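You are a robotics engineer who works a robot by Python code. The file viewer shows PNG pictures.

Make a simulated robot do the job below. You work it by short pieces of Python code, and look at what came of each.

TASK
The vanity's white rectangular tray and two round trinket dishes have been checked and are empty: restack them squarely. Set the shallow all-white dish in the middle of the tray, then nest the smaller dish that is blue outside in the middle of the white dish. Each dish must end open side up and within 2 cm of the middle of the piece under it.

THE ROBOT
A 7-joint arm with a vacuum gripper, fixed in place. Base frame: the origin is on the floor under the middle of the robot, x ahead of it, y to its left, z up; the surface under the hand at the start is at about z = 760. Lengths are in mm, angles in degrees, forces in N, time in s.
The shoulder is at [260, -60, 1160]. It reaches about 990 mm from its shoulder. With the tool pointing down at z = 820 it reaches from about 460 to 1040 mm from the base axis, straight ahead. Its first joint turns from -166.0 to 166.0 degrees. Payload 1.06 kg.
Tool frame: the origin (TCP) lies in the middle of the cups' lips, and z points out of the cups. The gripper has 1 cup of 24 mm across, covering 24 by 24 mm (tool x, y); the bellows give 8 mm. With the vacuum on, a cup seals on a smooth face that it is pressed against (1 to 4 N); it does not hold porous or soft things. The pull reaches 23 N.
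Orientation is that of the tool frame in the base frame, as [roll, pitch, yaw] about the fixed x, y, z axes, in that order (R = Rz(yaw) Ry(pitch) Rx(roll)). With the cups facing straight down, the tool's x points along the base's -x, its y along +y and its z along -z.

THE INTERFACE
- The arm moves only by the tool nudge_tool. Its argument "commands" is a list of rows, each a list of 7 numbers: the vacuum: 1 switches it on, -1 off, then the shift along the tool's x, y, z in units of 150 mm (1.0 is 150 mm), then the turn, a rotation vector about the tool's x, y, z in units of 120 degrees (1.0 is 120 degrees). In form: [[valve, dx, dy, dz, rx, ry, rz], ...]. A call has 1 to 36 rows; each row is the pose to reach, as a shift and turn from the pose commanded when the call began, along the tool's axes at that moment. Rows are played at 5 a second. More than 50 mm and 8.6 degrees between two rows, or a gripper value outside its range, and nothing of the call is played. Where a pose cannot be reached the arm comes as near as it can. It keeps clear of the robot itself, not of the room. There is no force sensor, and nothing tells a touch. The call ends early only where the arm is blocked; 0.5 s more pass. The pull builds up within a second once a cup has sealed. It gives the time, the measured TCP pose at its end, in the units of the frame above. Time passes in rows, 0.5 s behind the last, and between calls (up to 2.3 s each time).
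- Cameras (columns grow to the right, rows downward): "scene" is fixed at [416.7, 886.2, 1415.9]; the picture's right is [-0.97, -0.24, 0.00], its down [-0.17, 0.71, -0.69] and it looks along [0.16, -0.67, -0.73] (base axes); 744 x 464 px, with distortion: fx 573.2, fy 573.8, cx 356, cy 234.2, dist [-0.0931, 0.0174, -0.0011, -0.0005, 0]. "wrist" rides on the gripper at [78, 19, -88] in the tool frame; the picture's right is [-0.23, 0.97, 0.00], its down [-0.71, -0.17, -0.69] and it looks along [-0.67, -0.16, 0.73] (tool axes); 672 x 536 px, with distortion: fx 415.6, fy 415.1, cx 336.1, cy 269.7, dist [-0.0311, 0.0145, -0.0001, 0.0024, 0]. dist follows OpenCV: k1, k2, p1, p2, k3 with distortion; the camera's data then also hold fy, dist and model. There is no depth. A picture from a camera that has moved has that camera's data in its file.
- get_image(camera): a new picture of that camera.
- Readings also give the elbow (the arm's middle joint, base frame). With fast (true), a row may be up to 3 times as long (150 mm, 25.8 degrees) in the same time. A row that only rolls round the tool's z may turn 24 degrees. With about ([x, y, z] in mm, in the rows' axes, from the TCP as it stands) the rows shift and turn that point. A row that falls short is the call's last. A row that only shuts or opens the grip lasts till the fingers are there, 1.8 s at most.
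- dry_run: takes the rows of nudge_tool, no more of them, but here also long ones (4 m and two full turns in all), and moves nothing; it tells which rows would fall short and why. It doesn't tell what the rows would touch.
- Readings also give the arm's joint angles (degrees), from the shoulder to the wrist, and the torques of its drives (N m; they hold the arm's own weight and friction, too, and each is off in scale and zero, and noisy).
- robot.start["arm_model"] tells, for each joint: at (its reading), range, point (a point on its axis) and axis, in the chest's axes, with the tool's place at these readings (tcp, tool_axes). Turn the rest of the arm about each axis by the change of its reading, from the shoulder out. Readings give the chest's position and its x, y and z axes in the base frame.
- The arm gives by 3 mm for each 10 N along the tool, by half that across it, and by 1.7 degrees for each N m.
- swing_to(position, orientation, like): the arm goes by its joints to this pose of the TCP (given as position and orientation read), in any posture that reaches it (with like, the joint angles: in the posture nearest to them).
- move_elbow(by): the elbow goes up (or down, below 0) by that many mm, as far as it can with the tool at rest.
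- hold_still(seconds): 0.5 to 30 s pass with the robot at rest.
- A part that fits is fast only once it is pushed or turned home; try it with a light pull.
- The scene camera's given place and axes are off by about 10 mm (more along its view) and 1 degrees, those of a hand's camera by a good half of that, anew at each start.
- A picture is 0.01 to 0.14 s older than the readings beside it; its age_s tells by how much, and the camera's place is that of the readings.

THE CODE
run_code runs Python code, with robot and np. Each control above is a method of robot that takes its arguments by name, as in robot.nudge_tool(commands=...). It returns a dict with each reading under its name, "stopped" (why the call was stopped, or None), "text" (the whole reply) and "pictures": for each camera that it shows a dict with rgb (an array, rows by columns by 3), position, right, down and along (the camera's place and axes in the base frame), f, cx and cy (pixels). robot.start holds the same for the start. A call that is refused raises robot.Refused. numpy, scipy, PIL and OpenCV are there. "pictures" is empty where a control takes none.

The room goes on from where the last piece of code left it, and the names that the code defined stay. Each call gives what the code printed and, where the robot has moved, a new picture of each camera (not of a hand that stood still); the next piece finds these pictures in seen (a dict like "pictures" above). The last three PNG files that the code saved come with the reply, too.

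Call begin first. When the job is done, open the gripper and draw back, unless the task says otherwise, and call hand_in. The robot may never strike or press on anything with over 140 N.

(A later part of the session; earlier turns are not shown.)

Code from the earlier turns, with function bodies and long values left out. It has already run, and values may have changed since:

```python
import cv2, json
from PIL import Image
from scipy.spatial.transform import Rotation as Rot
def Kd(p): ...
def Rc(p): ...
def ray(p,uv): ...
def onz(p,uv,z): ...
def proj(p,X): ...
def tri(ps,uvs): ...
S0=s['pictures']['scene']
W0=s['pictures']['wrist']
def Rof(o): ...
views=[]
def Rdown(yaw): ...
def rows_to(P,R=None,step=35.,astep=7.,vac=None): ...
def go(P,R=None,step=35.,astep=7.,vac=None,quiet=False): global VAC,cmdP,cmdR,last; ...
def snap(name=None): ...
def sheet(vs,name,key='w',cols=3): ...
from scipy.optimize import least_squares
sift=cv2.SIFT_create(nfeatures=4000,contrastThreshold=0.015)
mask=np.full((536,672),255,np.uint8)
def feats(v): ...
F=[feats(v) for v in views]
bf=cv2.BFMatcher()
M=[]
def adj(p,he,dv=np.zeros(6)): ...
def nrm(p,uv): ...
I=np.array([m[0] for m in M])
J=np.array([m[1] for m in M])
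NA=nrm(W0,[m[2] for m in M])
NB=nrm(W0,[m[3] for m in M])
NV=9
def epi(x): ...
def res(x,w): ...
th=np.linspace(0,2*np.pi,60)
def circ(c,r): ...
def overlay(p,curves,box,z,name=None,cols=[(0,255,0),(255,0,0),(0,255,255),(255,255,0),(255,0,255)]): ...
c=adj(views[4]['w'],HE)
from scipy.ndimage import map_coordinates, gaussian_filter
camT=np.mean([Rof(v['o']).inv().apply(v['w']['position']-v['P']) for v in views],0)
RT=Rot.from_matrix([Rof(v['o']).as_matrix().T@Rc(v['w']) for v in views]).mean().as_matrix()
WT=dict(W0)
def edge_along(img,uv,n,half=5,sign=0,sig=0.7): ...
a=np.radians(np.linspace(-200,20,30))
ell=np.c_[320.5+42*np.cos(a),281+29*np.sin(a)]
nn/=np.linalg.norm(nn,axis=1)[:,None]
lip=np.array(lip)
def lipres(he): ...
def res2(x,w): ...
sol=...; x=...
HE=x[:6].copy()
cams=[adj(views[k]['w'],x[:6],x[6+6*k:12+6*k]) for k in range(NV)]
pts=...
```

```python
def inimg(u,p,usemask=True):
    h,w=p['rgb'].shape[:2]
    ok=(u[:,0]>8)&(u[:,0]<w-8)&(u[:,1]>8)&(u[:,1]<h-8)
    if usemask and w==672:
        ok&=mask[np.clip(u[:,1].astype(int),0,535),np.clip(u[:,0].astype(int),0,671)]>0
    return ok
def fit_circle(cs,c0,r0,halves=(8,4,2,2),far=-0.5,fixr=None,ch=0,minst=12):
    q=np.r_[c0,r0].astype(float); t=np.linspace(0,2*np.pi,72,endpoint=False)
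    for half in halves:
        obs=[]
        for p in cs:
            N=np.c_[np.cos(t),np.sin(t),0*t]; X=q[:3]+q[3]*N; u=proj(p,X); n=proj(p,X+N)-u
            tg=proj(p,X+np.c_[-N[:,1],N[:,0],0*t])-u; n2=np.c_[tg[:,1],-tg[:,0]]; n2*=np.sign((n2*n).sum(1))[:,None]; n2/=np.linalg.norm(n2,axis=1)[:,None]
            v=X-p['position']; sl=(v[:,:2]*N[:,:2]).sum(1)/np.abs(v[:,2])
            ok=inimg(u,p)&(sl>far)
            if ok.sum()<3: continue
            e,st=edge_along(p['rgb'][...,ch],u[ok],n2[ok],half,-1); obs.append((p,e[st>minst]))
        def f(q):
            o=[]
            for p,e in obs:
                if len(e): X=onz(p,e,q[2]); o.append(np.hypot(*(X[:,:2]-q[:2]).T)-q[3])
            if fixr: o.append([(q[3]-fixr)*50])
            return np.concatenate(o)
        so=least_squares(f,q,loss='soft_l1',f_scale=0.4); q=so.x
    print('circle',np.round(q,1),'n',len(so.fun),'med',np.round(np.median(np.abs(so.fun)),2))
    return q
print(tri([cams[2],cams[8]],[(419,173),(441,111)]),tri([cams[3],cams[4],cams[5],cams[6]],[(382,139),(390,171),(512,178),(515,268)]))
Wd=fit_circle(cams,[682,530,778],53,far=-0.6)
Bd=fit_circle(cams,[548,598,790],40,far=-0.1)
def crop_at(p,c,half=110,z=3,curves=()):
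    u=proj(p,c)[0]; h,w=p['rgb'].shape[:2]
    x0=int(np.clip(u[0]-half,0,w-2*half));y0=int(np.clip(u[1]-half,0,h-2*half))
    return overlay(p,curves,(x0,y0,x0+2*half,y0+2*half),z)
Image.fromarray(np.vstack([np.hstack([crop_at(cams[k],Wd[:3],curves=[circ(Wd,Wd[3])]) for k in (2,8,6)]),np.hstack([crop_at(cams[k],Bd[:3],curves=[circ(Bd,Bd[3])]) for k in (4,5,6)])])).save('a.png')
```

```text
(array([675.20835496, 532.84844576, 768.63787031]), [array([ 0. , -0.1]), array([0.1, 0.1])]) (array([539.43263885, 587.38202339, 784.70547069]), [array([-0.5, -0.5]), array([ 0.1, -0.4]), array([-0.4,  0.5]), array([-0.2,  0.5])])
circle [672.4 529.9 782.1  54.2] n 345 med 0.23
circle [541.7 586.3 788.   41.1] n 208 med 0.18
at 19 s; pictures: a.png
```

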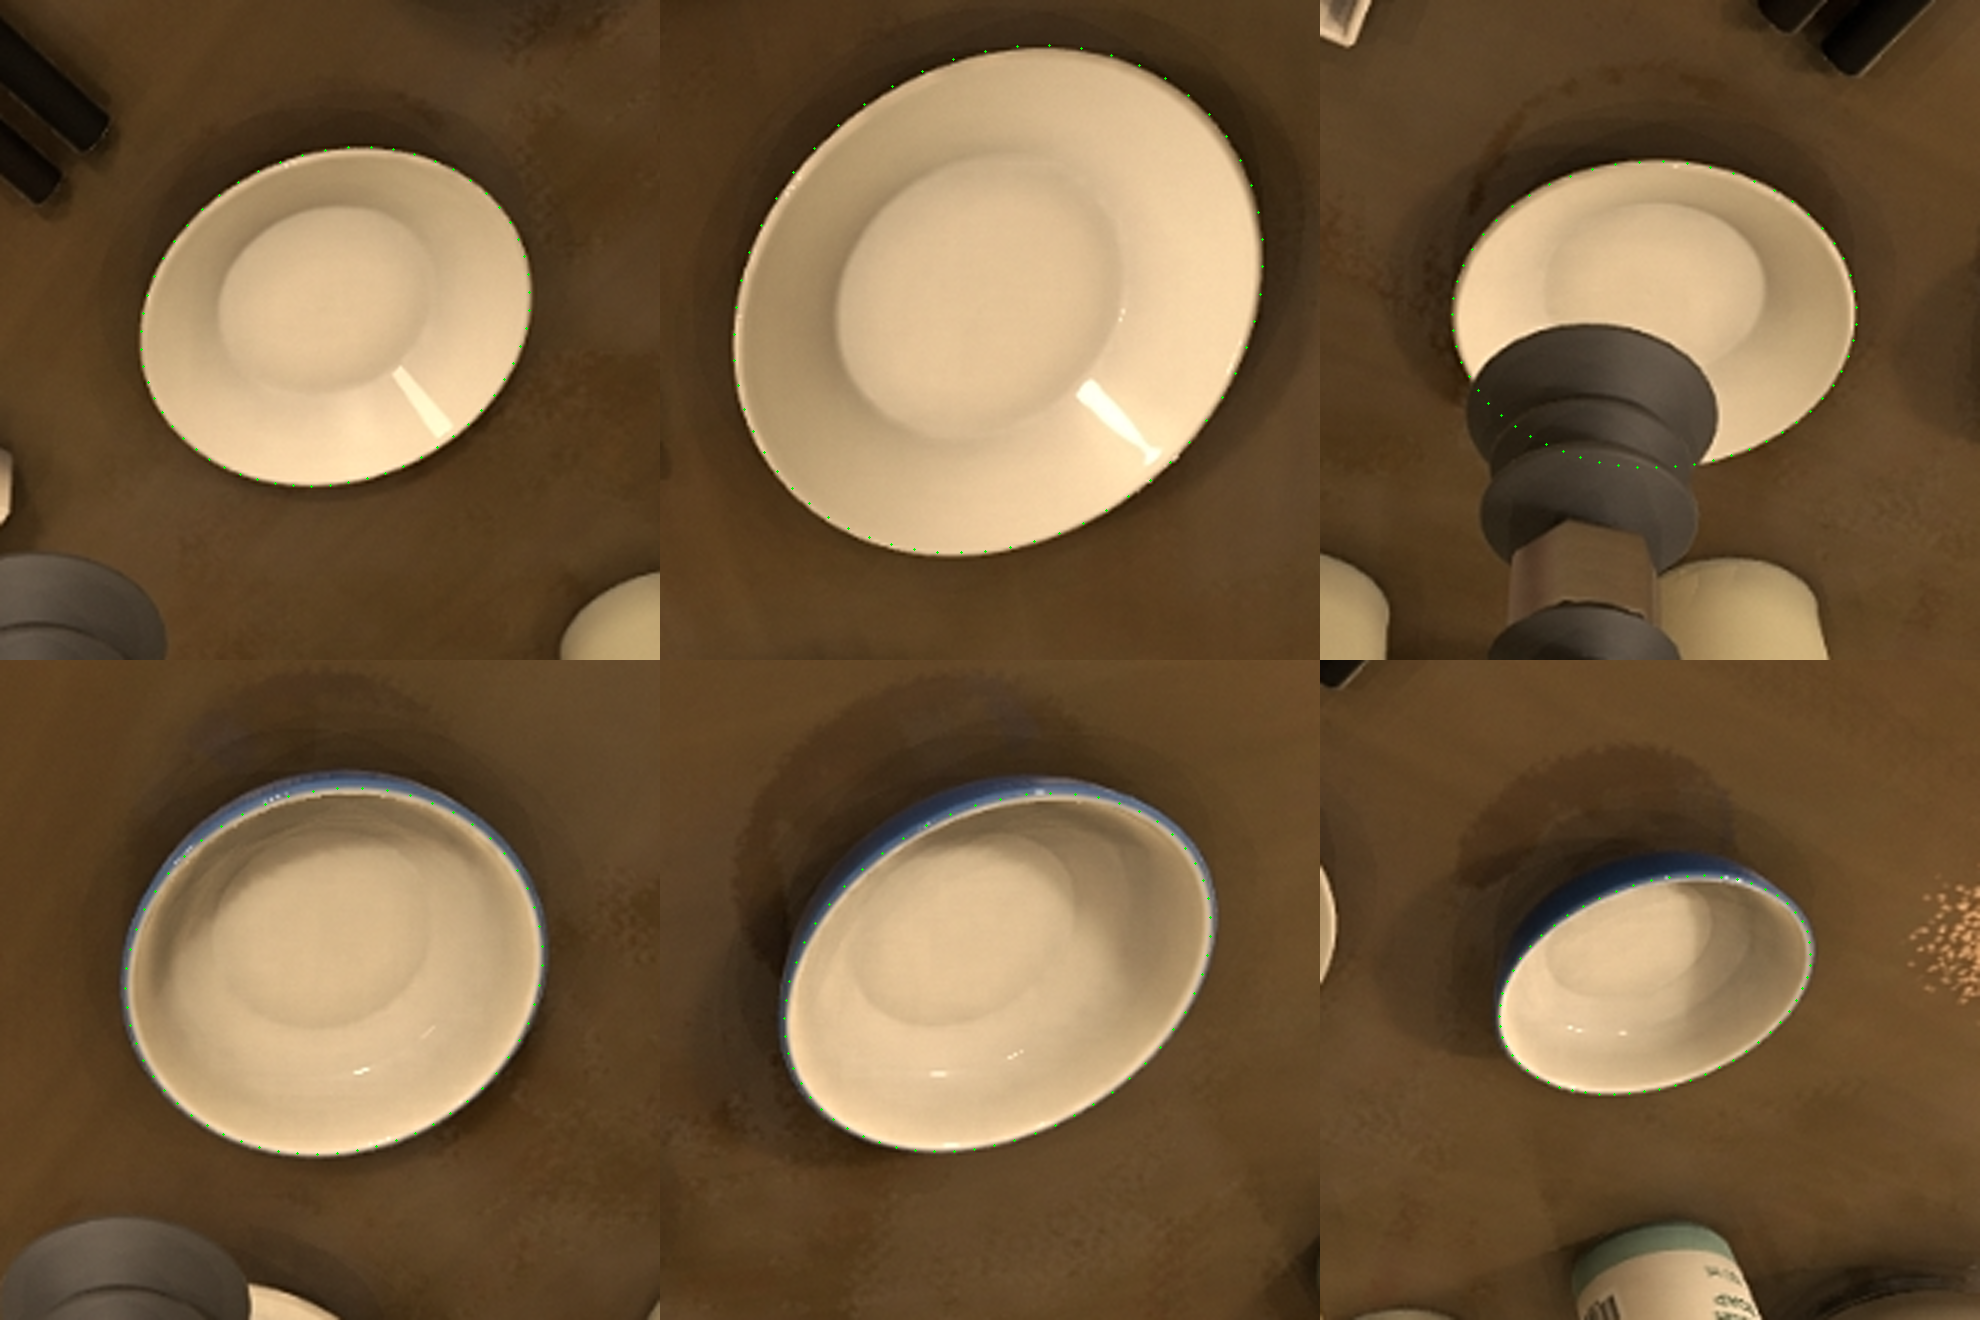

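```python
def uncrop(p,c,pp,half=110,z=3):
    u=proj(p,c)[0]; h,w=p['rgb'].shape[:2]
    x0=int(np.clip(u[0]-half,0,w-2*half));y0=int(np.clip(u[1]-half,0,h-2*half))
    return (np.array(pp,float)%660+0.5)/z-0.5+[x0,y0]
def floorfit(D,obs):
    f=lambda q:np.concatenate([np.hypot(*(onz(cams[k],uncrop(cams[k],D[:3],pp),q[0])[:,:2]-D[:2]).T)-q[1] for k,pp in obs])
    so=least_squares(f,[765,25]);print(so.x,np.round(so.fun,1));return so.x
Wf=floorfit(Wd,[(8,[(836,310),(1124,280),(1000,155),(960,438),(880,200),(1080,378)]),(2,[(219,310),(335,206),(315,393),(397,366)]),(6,[(1545,285),(1765,282),(1650,203)])])
Bf=floorfit(Bd,[(4,[(213,935),(430,925),(320,1028)]),(5,[(850,950),(940,1025),(1076,910)]),(6,[(1545,960),(1600,996),(1712,915)])])
# table height from the matches
Xs=[]
e=epi(x)
for m,ee in zip(M,e):
    if abs(ee)<0.4 and np.linalg.norm(cams[m[0]]['position']-cams[m[1]]['position'])>90: Xs.append(tri([cams[m[0]],cams[m[1]]],[m[2],m[3]])[0])
Xs=np.array(Xs); print(np.histogram(Xs[:,2],np.arange(744,790,2)))
def rect(q,n=14,inset=0,z=None):
    cx,cy,zz,L,W,a=q; a=np.radians(a); e1=np.array([np.cos(a),np.sin(a),0]);e2=np.array([-np.sin(a),np.cos(a),0]);c=np.array([cx,cy,zz if z is None else z])
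    t=np.linspace(-.44,.44,n)[:,None]; L-=2*inset;W-=2*inset
    return [(c+e1*L/2+e2*W*t,e1,L/2),(c-e1*L/2+e2*W*t,-e1,L/2),(c+e2*W/2+e1*L*t,e2,W/2),(c-e2*W/2+e1*L*t,-e2,W/2)]
def fit_rect(cs,q,halves=(7,4,2,2),fix=False):
    q=np.array(q,float);q0=q.copy()
    for half in halves:
        obs=[]
        for p in cs:
            for si,(X,N,_) in enumerate(rect(q)):
                v=X-p['position']; sl=(v[:,:2]@N[:2])/np.abs(v[:,2]); u=proj(p,X)
                tg=u[-1]-u[0]; n2=np.array([tg[1],-tg[0]])/np.linalg.norm(tg); n2*=np.sign(n2@(proj(p,X+N)-u)[7])
                ok=inimg(u,p)&(sl>0.0)
                if ok.sum()<2: continue
                e,st=edge_along(p['rgb'][...,2],u[ok],np.tile(n2,(ok.sum(),1)),half,-1); 
                if (st>12).any(): obs.append((p,si,e[st>12]))
        def f(q):
            rr=rect(q); o=[(onz(p,e,q[2])-q[:3])@rr[si][1]-rr[si][2] for p,si,e in obs]
            if fix: o.append((q[2:5]-q0[2:5])*20)
            return np.concatenate(o)
        so=least_squares(f,q,loss='soft_l1',f_scale=.4);q=so.x
    print('rect',np.round(q,1),len(so.fun),np.median(np.abs(so.fun)),[sum(len(e) for p,si,e in obs if si==k) for k in range(4)])
    return q
T=fit_rect(cams,[722.5,326,786.5,157,125,135.5])
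def rc(q,**k): return np.vstack([r[0] for r in rect(q,**k)])
Image.fromarray(np.vstack([np.hstack([crop_at(cams[k],T[:3],165,2,curves=[rc(T),rc(T,z=759)]) for k in ks]) for ks in [(0,1,2),(7,5,6)]])).save('a.png')
```

```text
[766.72707554  31.13644281] [ 0.2 -0.4 -0.4  1.3  1.4 -0.3 -0.3 -0.2 -1.   0.7 -1.   0.  -0.1]
[764.94672308  23.19759065] [-0.1 -0.3  0.1 -0.2 -0.2  0.8 -0.  -0.4  0.4]
(array([ 3,  1,  1,  1,  8,  6, 14, 32, 66, 52, 46, 42, 35, 24, 40, 22, 49,
       40, 45, 53, 47, 54]), array([744, 746, 748, 750, 752, 754, 756, 758, 760, 762, 764, 766, 768,
       770, 772, 774, 776, 778, 780, 782, 784, 786, 788]))
rect [721.7 325.8 787.9 159.4 124.2 135.1] 233 0.11468741609236588 [17, 75, 45, 96]
at 19 s; pictures: a.png
```

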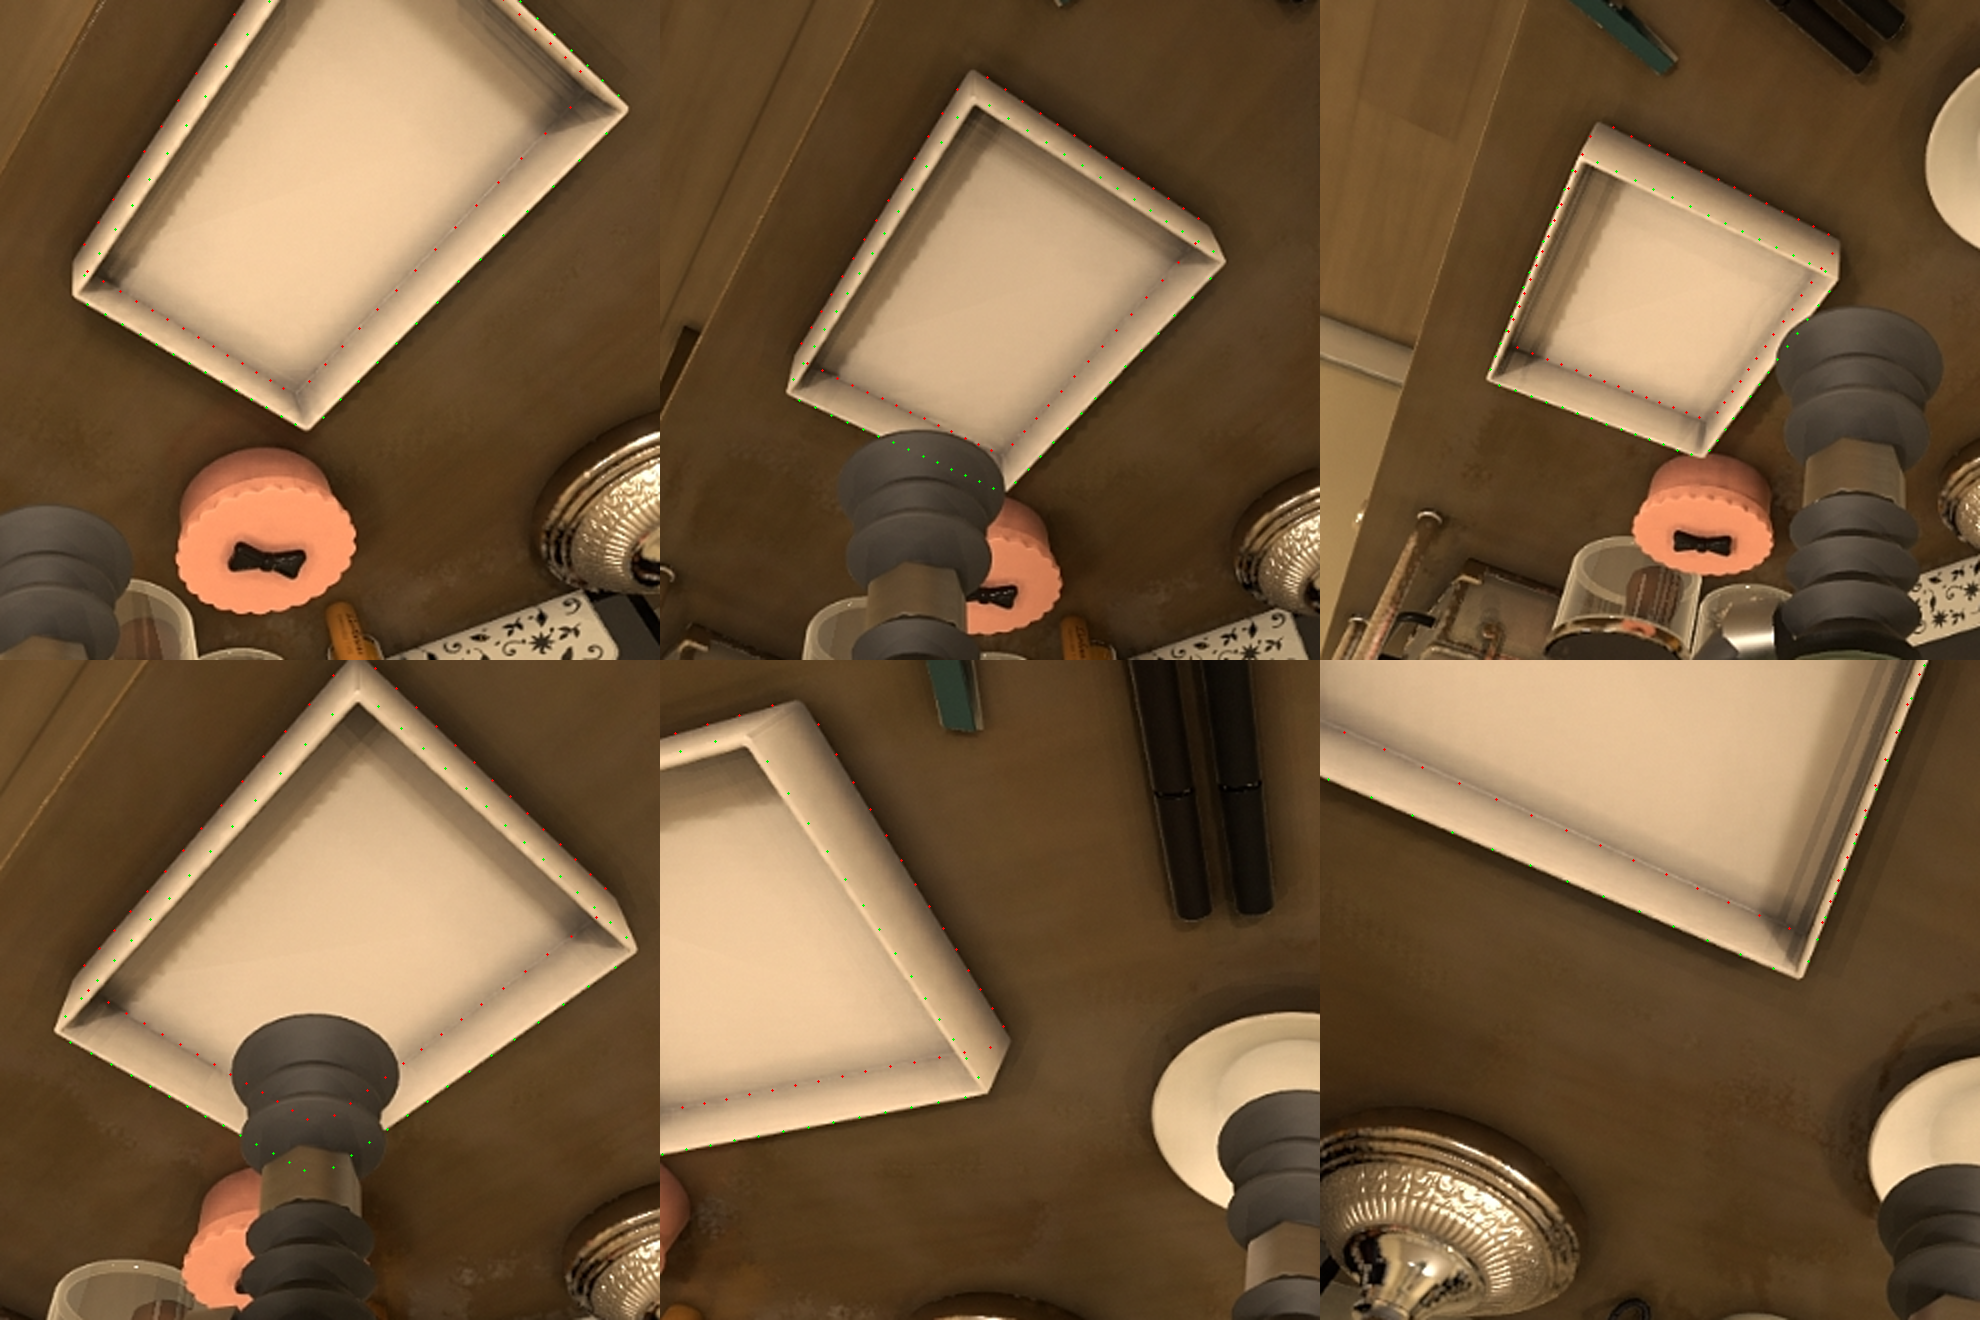

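```python
print('grey',tri([cams[3],cams[4],cams[5]],[(487,360),(531,468),(464,487)]))
print('orange',tri([cams[3],cams[4],cams[5]],[(531,316),(590,412),(533,460)]))
print('brown',tri([cams[3],cams[5]],[(633,322),(578,492)]))
hi=Xs[Xs[:,2]>850]
for nm,c in (('white',Wd),('blue',Bd),('tray',T)):
    d=np.hypot(*(hi[:,:2]-c[:2]).T); k=np.argsort(d)[:6]; print(nm,np.round(np.c_[d[k],hi[k]]).tolist())
# scene camera correction from known points
P3=[];U=[]
a=np.radians(T[5]);e1=np.array([np.cos(a),np.sin(a),0]);e2=np.array([-np.sin(a),np.cos(a),0])
cor=[T[:3]+i*e1*T[3]/2+j*e2*T[4]/2 for i,j in((-1,-1),(-1,1),(1,1),(1,-1))]
print(np.round(cor,1))
P3=cor+[Wd[:3],Bd[:3],views[0]['P'],views[2]['P'],views[3]['P'],views[4]['P']]
U=list((np.array([[188,228],[476,117],[657,354],[346,487],[328,769],[667,1003]])+.5)/4-.5+[130,150])+[(272,72),(297,204),(364.5,280),(342,327.5)]
so=least_squares(lambda h:np.r_[(proj(adj(S0,h),P3)-U).ravel(),h[:3]/10,h[3:]/1],np.zeros(6));HS=so.x;print(HS,np.round(so.fun,1))
SC=adj(S0,HS)
for uv in [(148,358),(120,358),(88,360),(167,398)]: print(uv,onz(SC,[uv],930),onz(SC,[uv],900))
```

```text
grey (array([671.08082726, 638.32490637, 912.36106054]), [array([0.7, 2.1]), array([-1.2, -0.9]), array([ 0.9, -1.7])])
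orange (array([640.99710498, 671.41008929, 898.71066855]), [array([0. , 0.8]), array([0.9, 1.7]), array([ 0.1, -2.4])])
brown (array([661.84037351, 743.97431962, 900.4183681 ]), [array([0. , 0.1]), array([ 0. , -0.1])])
white [[91.0, 754.0, 490.0, 974.0], [106.0, 672.0, 636.0, 897.0], [144.0, 578.0, 421.0, 938.0], [158.0, 559.0, 639.0, 914.0], [173.0, 830.0, 603.0, 856.0], [240.0, 875.0, 658.0, 877.0]]
blue [[56.0, 559.0, 639.0, 914.0], [140.0, 672.0, 636.0, 897.0], [169.0, 578.0, 421.0, 938.0], [234.0, 754.0, 490.0, 974.0], [288.0, 830.0, 603.0, 856.0], [341.0, 875.0, 658.0, 877.0]]
tray [[167.0, 754.0, 490.0, 974.0], [173.0, 578.0, 421.0, 938.0], [272.0, 892.0, 114.0, 924.0], [279.0, 877.0, 94.0, 922.0], [282.0, 874.0, 89.0, 929.0], [284.0, 874.0, 87.0, 931.0]]
[[822.  313.5 787.9]
 [734.2 225.5 787.9]
 [621.4 338.1 787.9]
 [709.2 426.1 787.9]]
[ 8.74141425  0.58532335  0.88226385  0.04947305  1.00074718 -0.03412194] [ 0.3 -0.5 -0.2  0.  -0.5  1.2 -0.4  1.4  0.7 -0.9 -0.4 -0.6  0.4 -1.
 -0.7  0.6 -0.2 -0.4  1.   0.3  0.9  0.1  0.1  0.   1.  -0. ]
(148, 358) [[664.4262054  646.39129082 930.        ]] [[680.27700608 631.69170369 900.        ]]
(120, 358) [[691.31141333 653.33920282 930.        ]] [[708.82570885 639.06951066 900.        ]]
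(88, 360) [[721.0917049 663.4414467 930.       ]] [[740.4486256  649.79682059 900.        ]]
(167, 398) [[627.82633747 681.09974139 930.        ]] [[641.41255863 668.54770426 900.        ]]
at 19 s; pictures: none, as the robot has not moved
```

```python
go([600,500,950],Rdown(0))
go([Wd[0],Wd[1]-20,900]); go([Wd[0],Wd[1],850],step=20); robot.hold_still(seconds=0.6); v1=snap()
go([Wd[0],Wd[1],792],step=12); robot.hold_still(seconds=0.6); v=snap()
def wc(v): return adj(v['w'],HE)
def sc(v): return adj(v['s'],HS)
print(v['P'],v['o'])
q=fit_circle([wc(v1),wc(v)],Wd[:3],Wd[3],halves=(8,4,2),far=-0.6,fixr=Wd[3])
overlay(wc(v),[circ(Wd,Wd[3]),circ([*Wd[:2],Wf[0]],Wf[1]),circ([*v['P'][:2],Wf[0]],12)],(0,0,672,536),2,'a.png')
```

```text
cmd [600. 500. 950.] got [598.5, 500.4, 952.0] [-179.7, -0.1, -180.0] stop None tq [2.11, -37.9, -0.7, -4.18, -0.79, 0.44, 0.15]
cmd [672.4 509.9 900. ] got [671.8, 509.0, 901.7] [-179.7, -0.3, 179.9] stop None tq [1.59, -41.21, -0.76, -4.52, -0.62, 0.37, 0.19]
cmd [672.4 529.9 850. ] got [670.9, 529.1, 851.9] [-179.7, -0.2, 179.9] stop None tq [2.09, -42.68, -1.22, -4.45, -0.69, 0.35, 0.12]
cmd [672.4 529.9 792. ] got [671.0, 529.5, 792.5] [-179.7, -0.2, 179.9] stop None tq [1.78, -42.73, -0.56, -4.94, -0.8, 0.27, 0.17]
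[671.  529.5 792.5] [-179.7, -0.2, 179.9]
circle [672.6 529.9 783.1  54.2] n 62 med 0.15
at 25 s; pictures: scene, wrist, a.png
```

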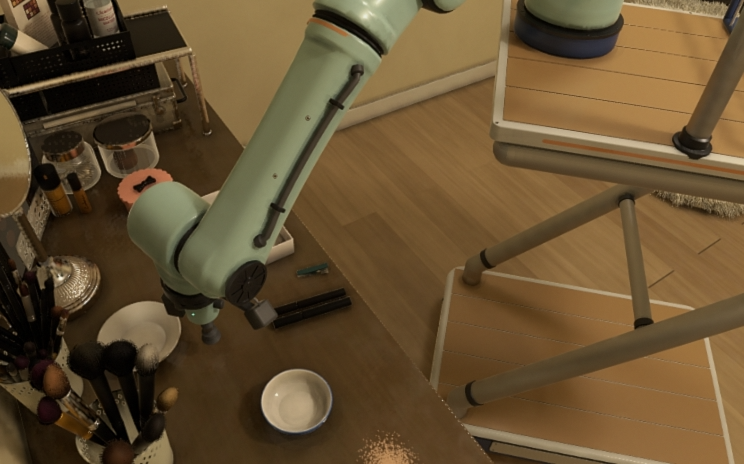

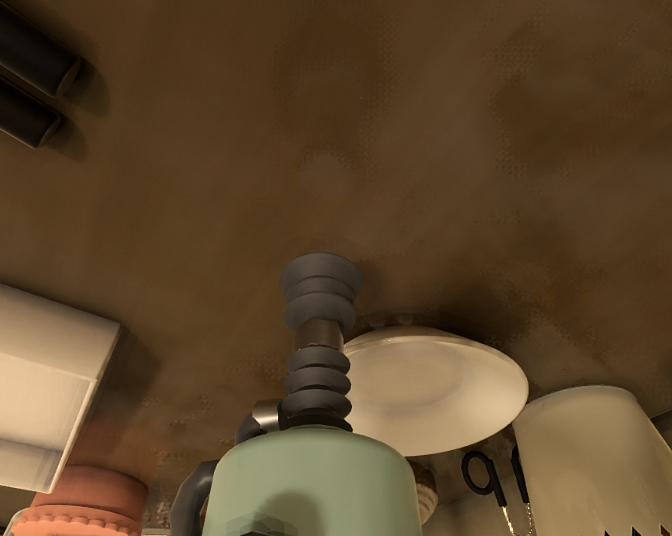

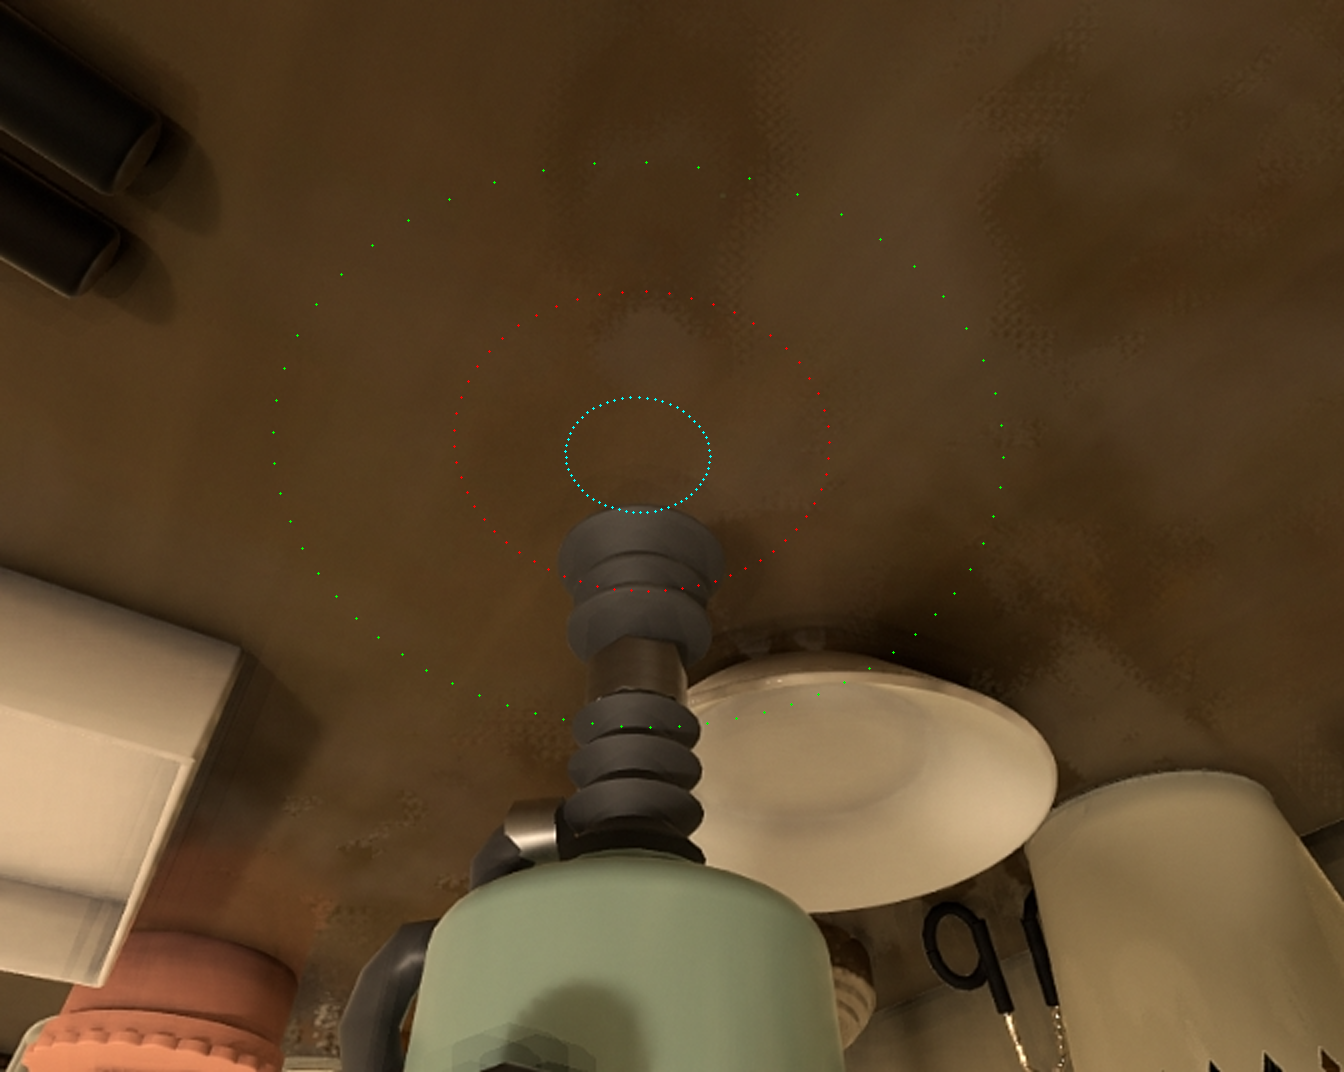

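```python
robot.hold_still(seconds=1.5); v2=snap()
Image.fromarray(np.vstack([np.hstack([k['s']['rgb'][:, :672] for k in (v1,v,v2)]),np.hstack([k['w']['rgb'] for k in (v1,v,v2)])])).save('a.png')
print(onz(sc(v2),[(139,335)],782))
c0=onz(sc(v2),[(139,335)],782)[0]
W2=fit_circle([wc(v2),sc(v2)],c0,Wd[3],halves=(12,8,4,2),far=-0.5,fixr=Wd[3])
overlay(wc(v2),[circ(W2,W2[3])],(0,0,672,536),2,'b.png')
overlay(sc(v2),[circ(W2,W2[3]),circ(Bd,Bd[3]),rc(T)],(0,150,400,464),4,'c.png')
```

```text
[[770.09033946 545.03328355 782.        ]]
circle [771.  543.5 782.   54.2] n 57 med 0.43
at 26 s; pictures: scene, wrist, b.png, c.png
```

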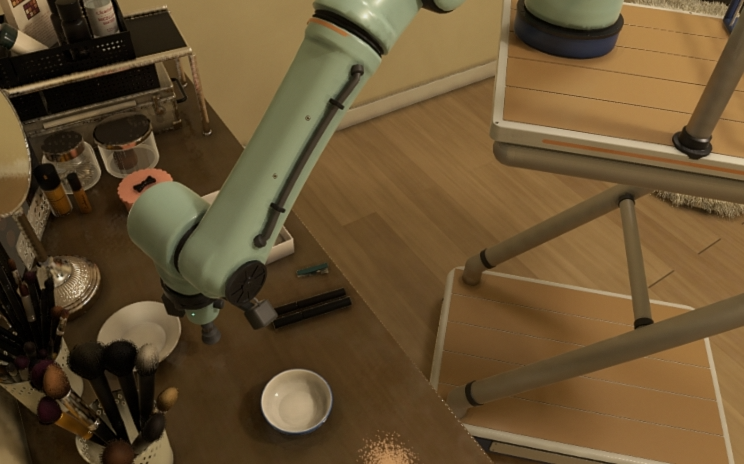

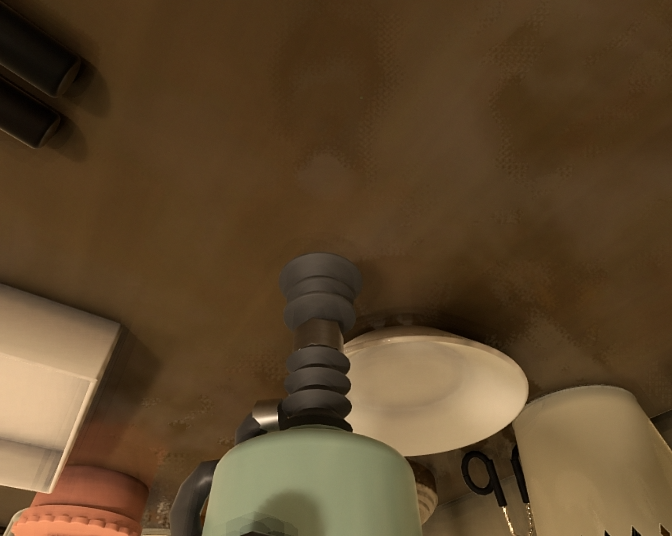

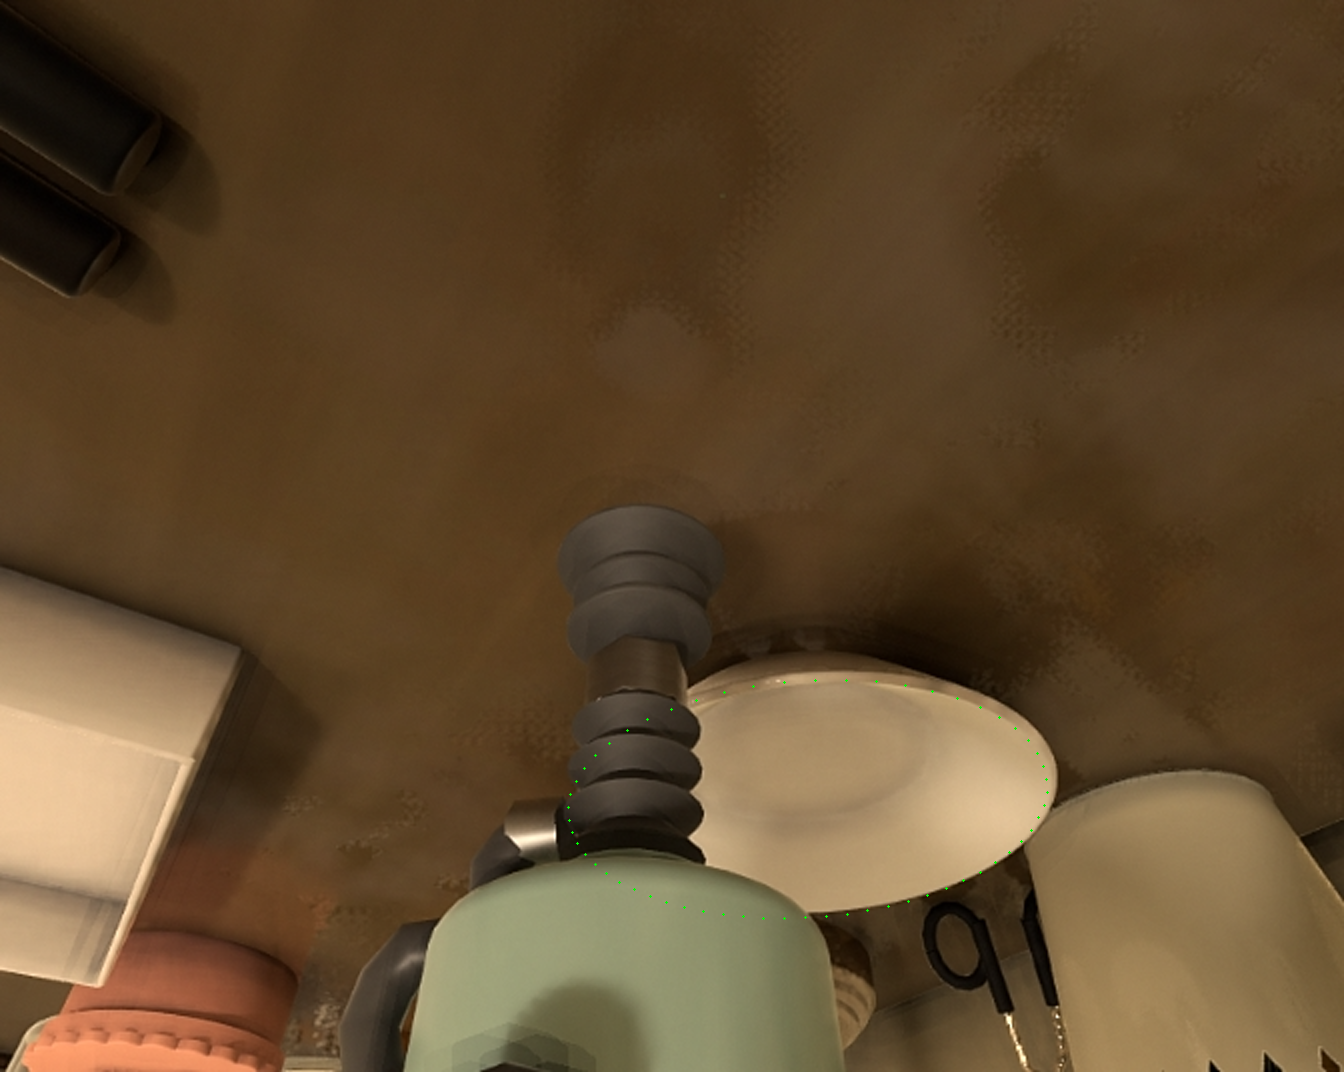

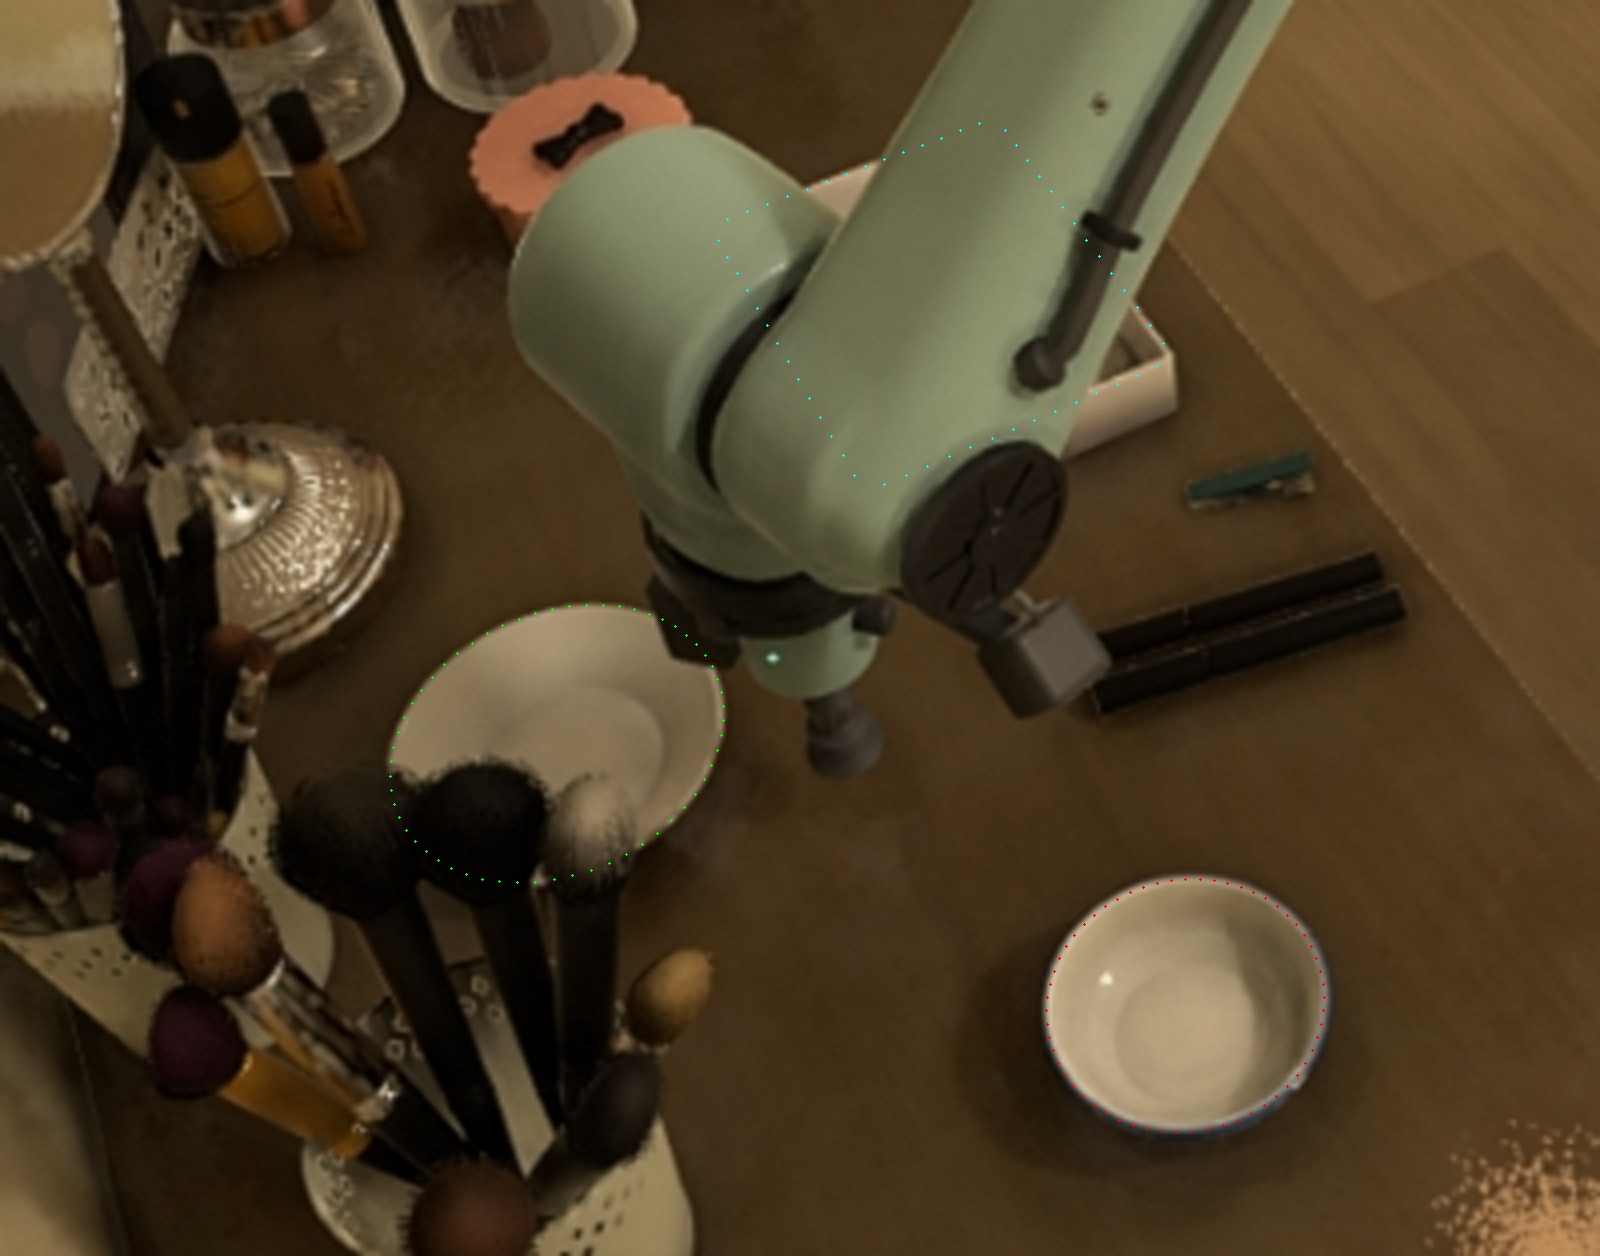

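View /workdir/runs/start0/a.png

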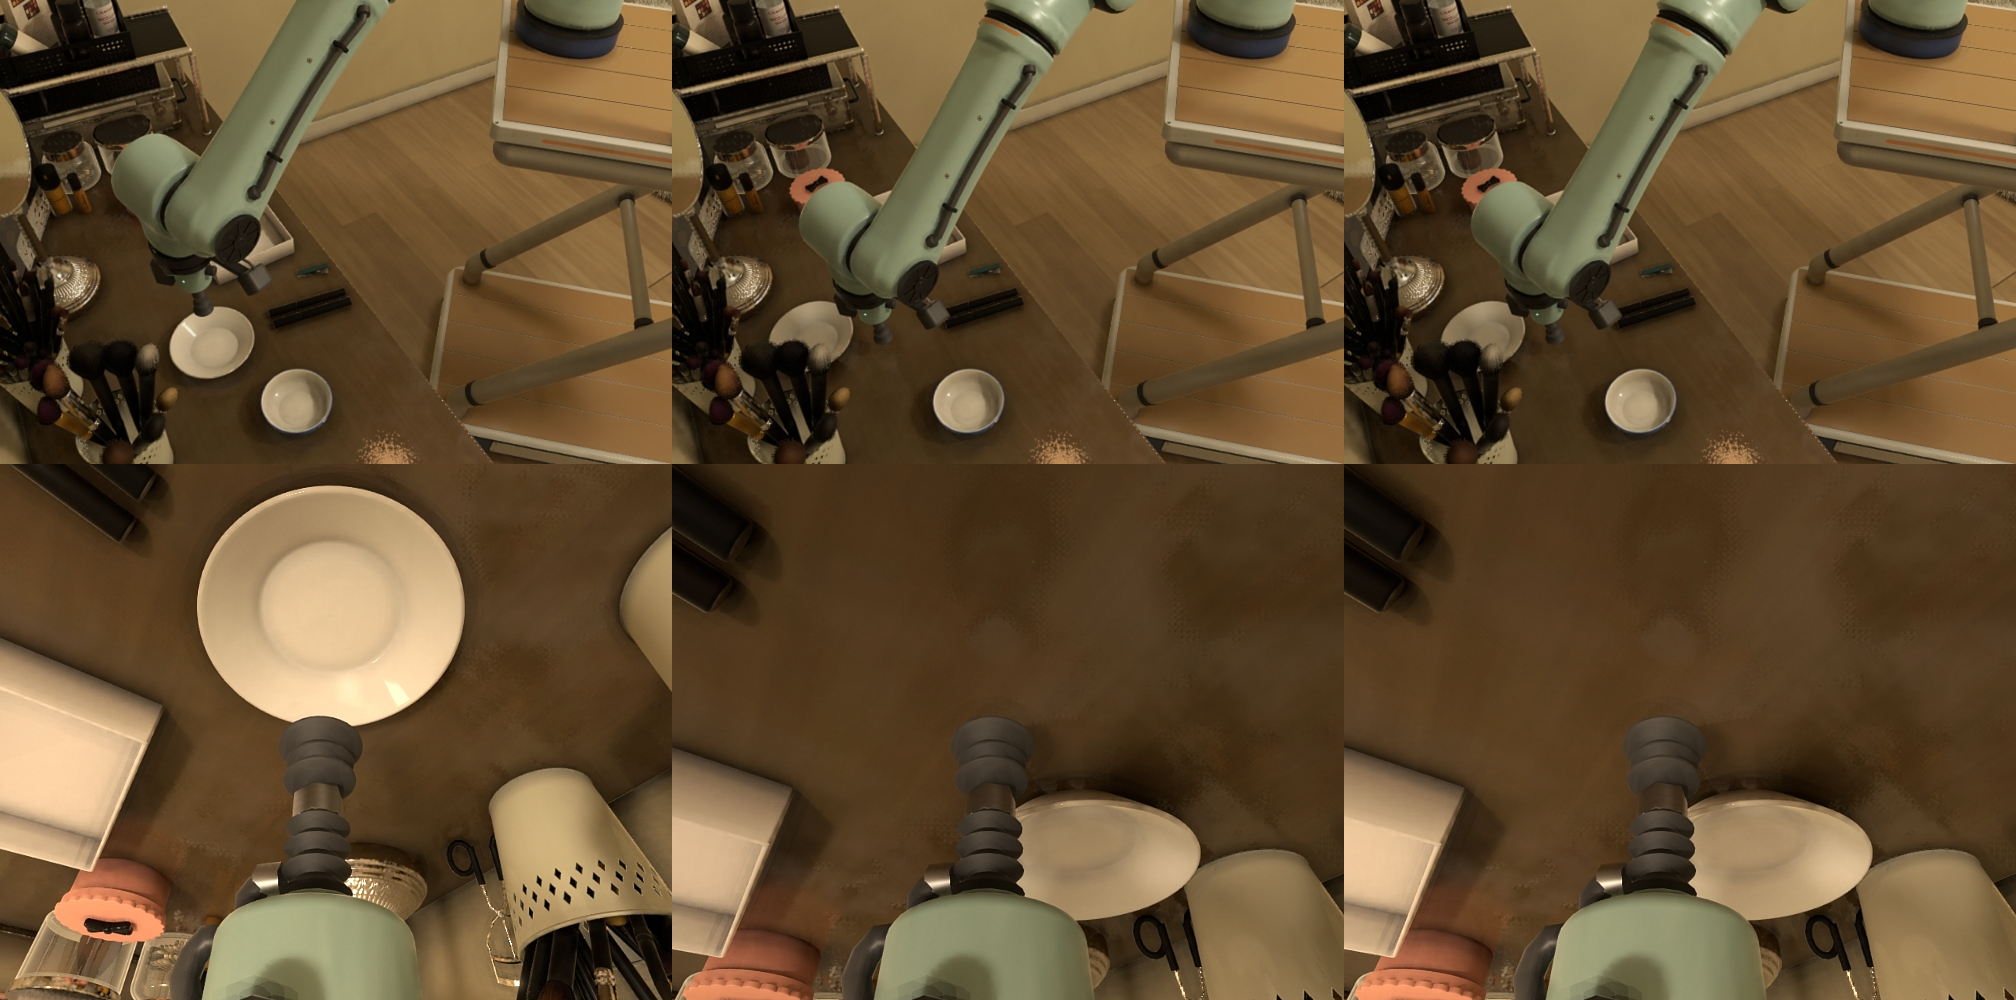

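```python
go([672,520,880],step=25)
n1=len(views)
for P,yw in [([680,490,900],0),([690,470,960],45),([740,440,980],80),([660,520,1050],15),([700,470,1080],50),([640,590,1060],-25)]:
    rows=[[float(x) for x in w] for w in rows_to(P,Rdown(yw))]
    t=robot.dry_run(commands=rows)['text']
    if 'every row' not in t: print(P,yw,t); continue
    go(P,Rdown(yw)); robot.hold_still(seconds=0.6); snap()
sheet(views[n1:],'a.png'); sheet(views[n1:],'b.png','s')
W2=fit_circle([wc(k) for k in views[n1:]],W2[:3],Wd[3],halves=(8,4,2),far=-0.6)
```

```text
cmd [672. 520. 880.] got [671.5, 519.2, 881.3] [-179.8, -0.2, 179.9] stop None tq [1.88, -41.4, -0.92, -5.34, -0.88, 0.48, 0.11]
cmd [680. 490. 900.] got [679.7, 489.2, 901.4] [-179.8, -0.2, 179.9] stop None tq [2.05, -39.89, -0.71, -3.83, -0.76, 0.52, 0.22]
cmd [690. 470. 960.] got [689.1, 470.4, 962.3] [179.9, -0.2, -134.9] stop None tq [2.26, -37.93, 0.75, -4.36, -0.77, 0.52, 0.18]
cmd [740. 440. 980.] got [739.3, 438.7, 980.7] [179.8, -0.3, -99.8] stop None tq [1.56, -38.48, 1.25, -4.27, -0.79, 0.38, 0.11]
cmd [ 660.  520. 1050.] got [659.3, 519.5, 1051.3] [180.0, 0.2, -165.0] stop None tq [2.56, -38.45, -0.09, -5.52, -0.87, 0.38, 0.19]
cmd [ 700.  470. 1080.] got [699.2, 469.8, 1081.4] [-179.9, -0.3, -130.0] stop None tq [2.33, -37.0, 0.31, -5.72, -0.88, 0.52, 0.19]
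cmd [ 640.  590. 1060.] got [638.5, 589.9, 1061.5] [-179.7, 0.0, 155.0] stop None tq [2.56, -42.51, -0.73, -5.59, -0.95, 0.38, 0.1]
circle [768.5 544.9 783.9  53.9] n 403 med 0.58
at 42 s; pictures: scene, wrist
```

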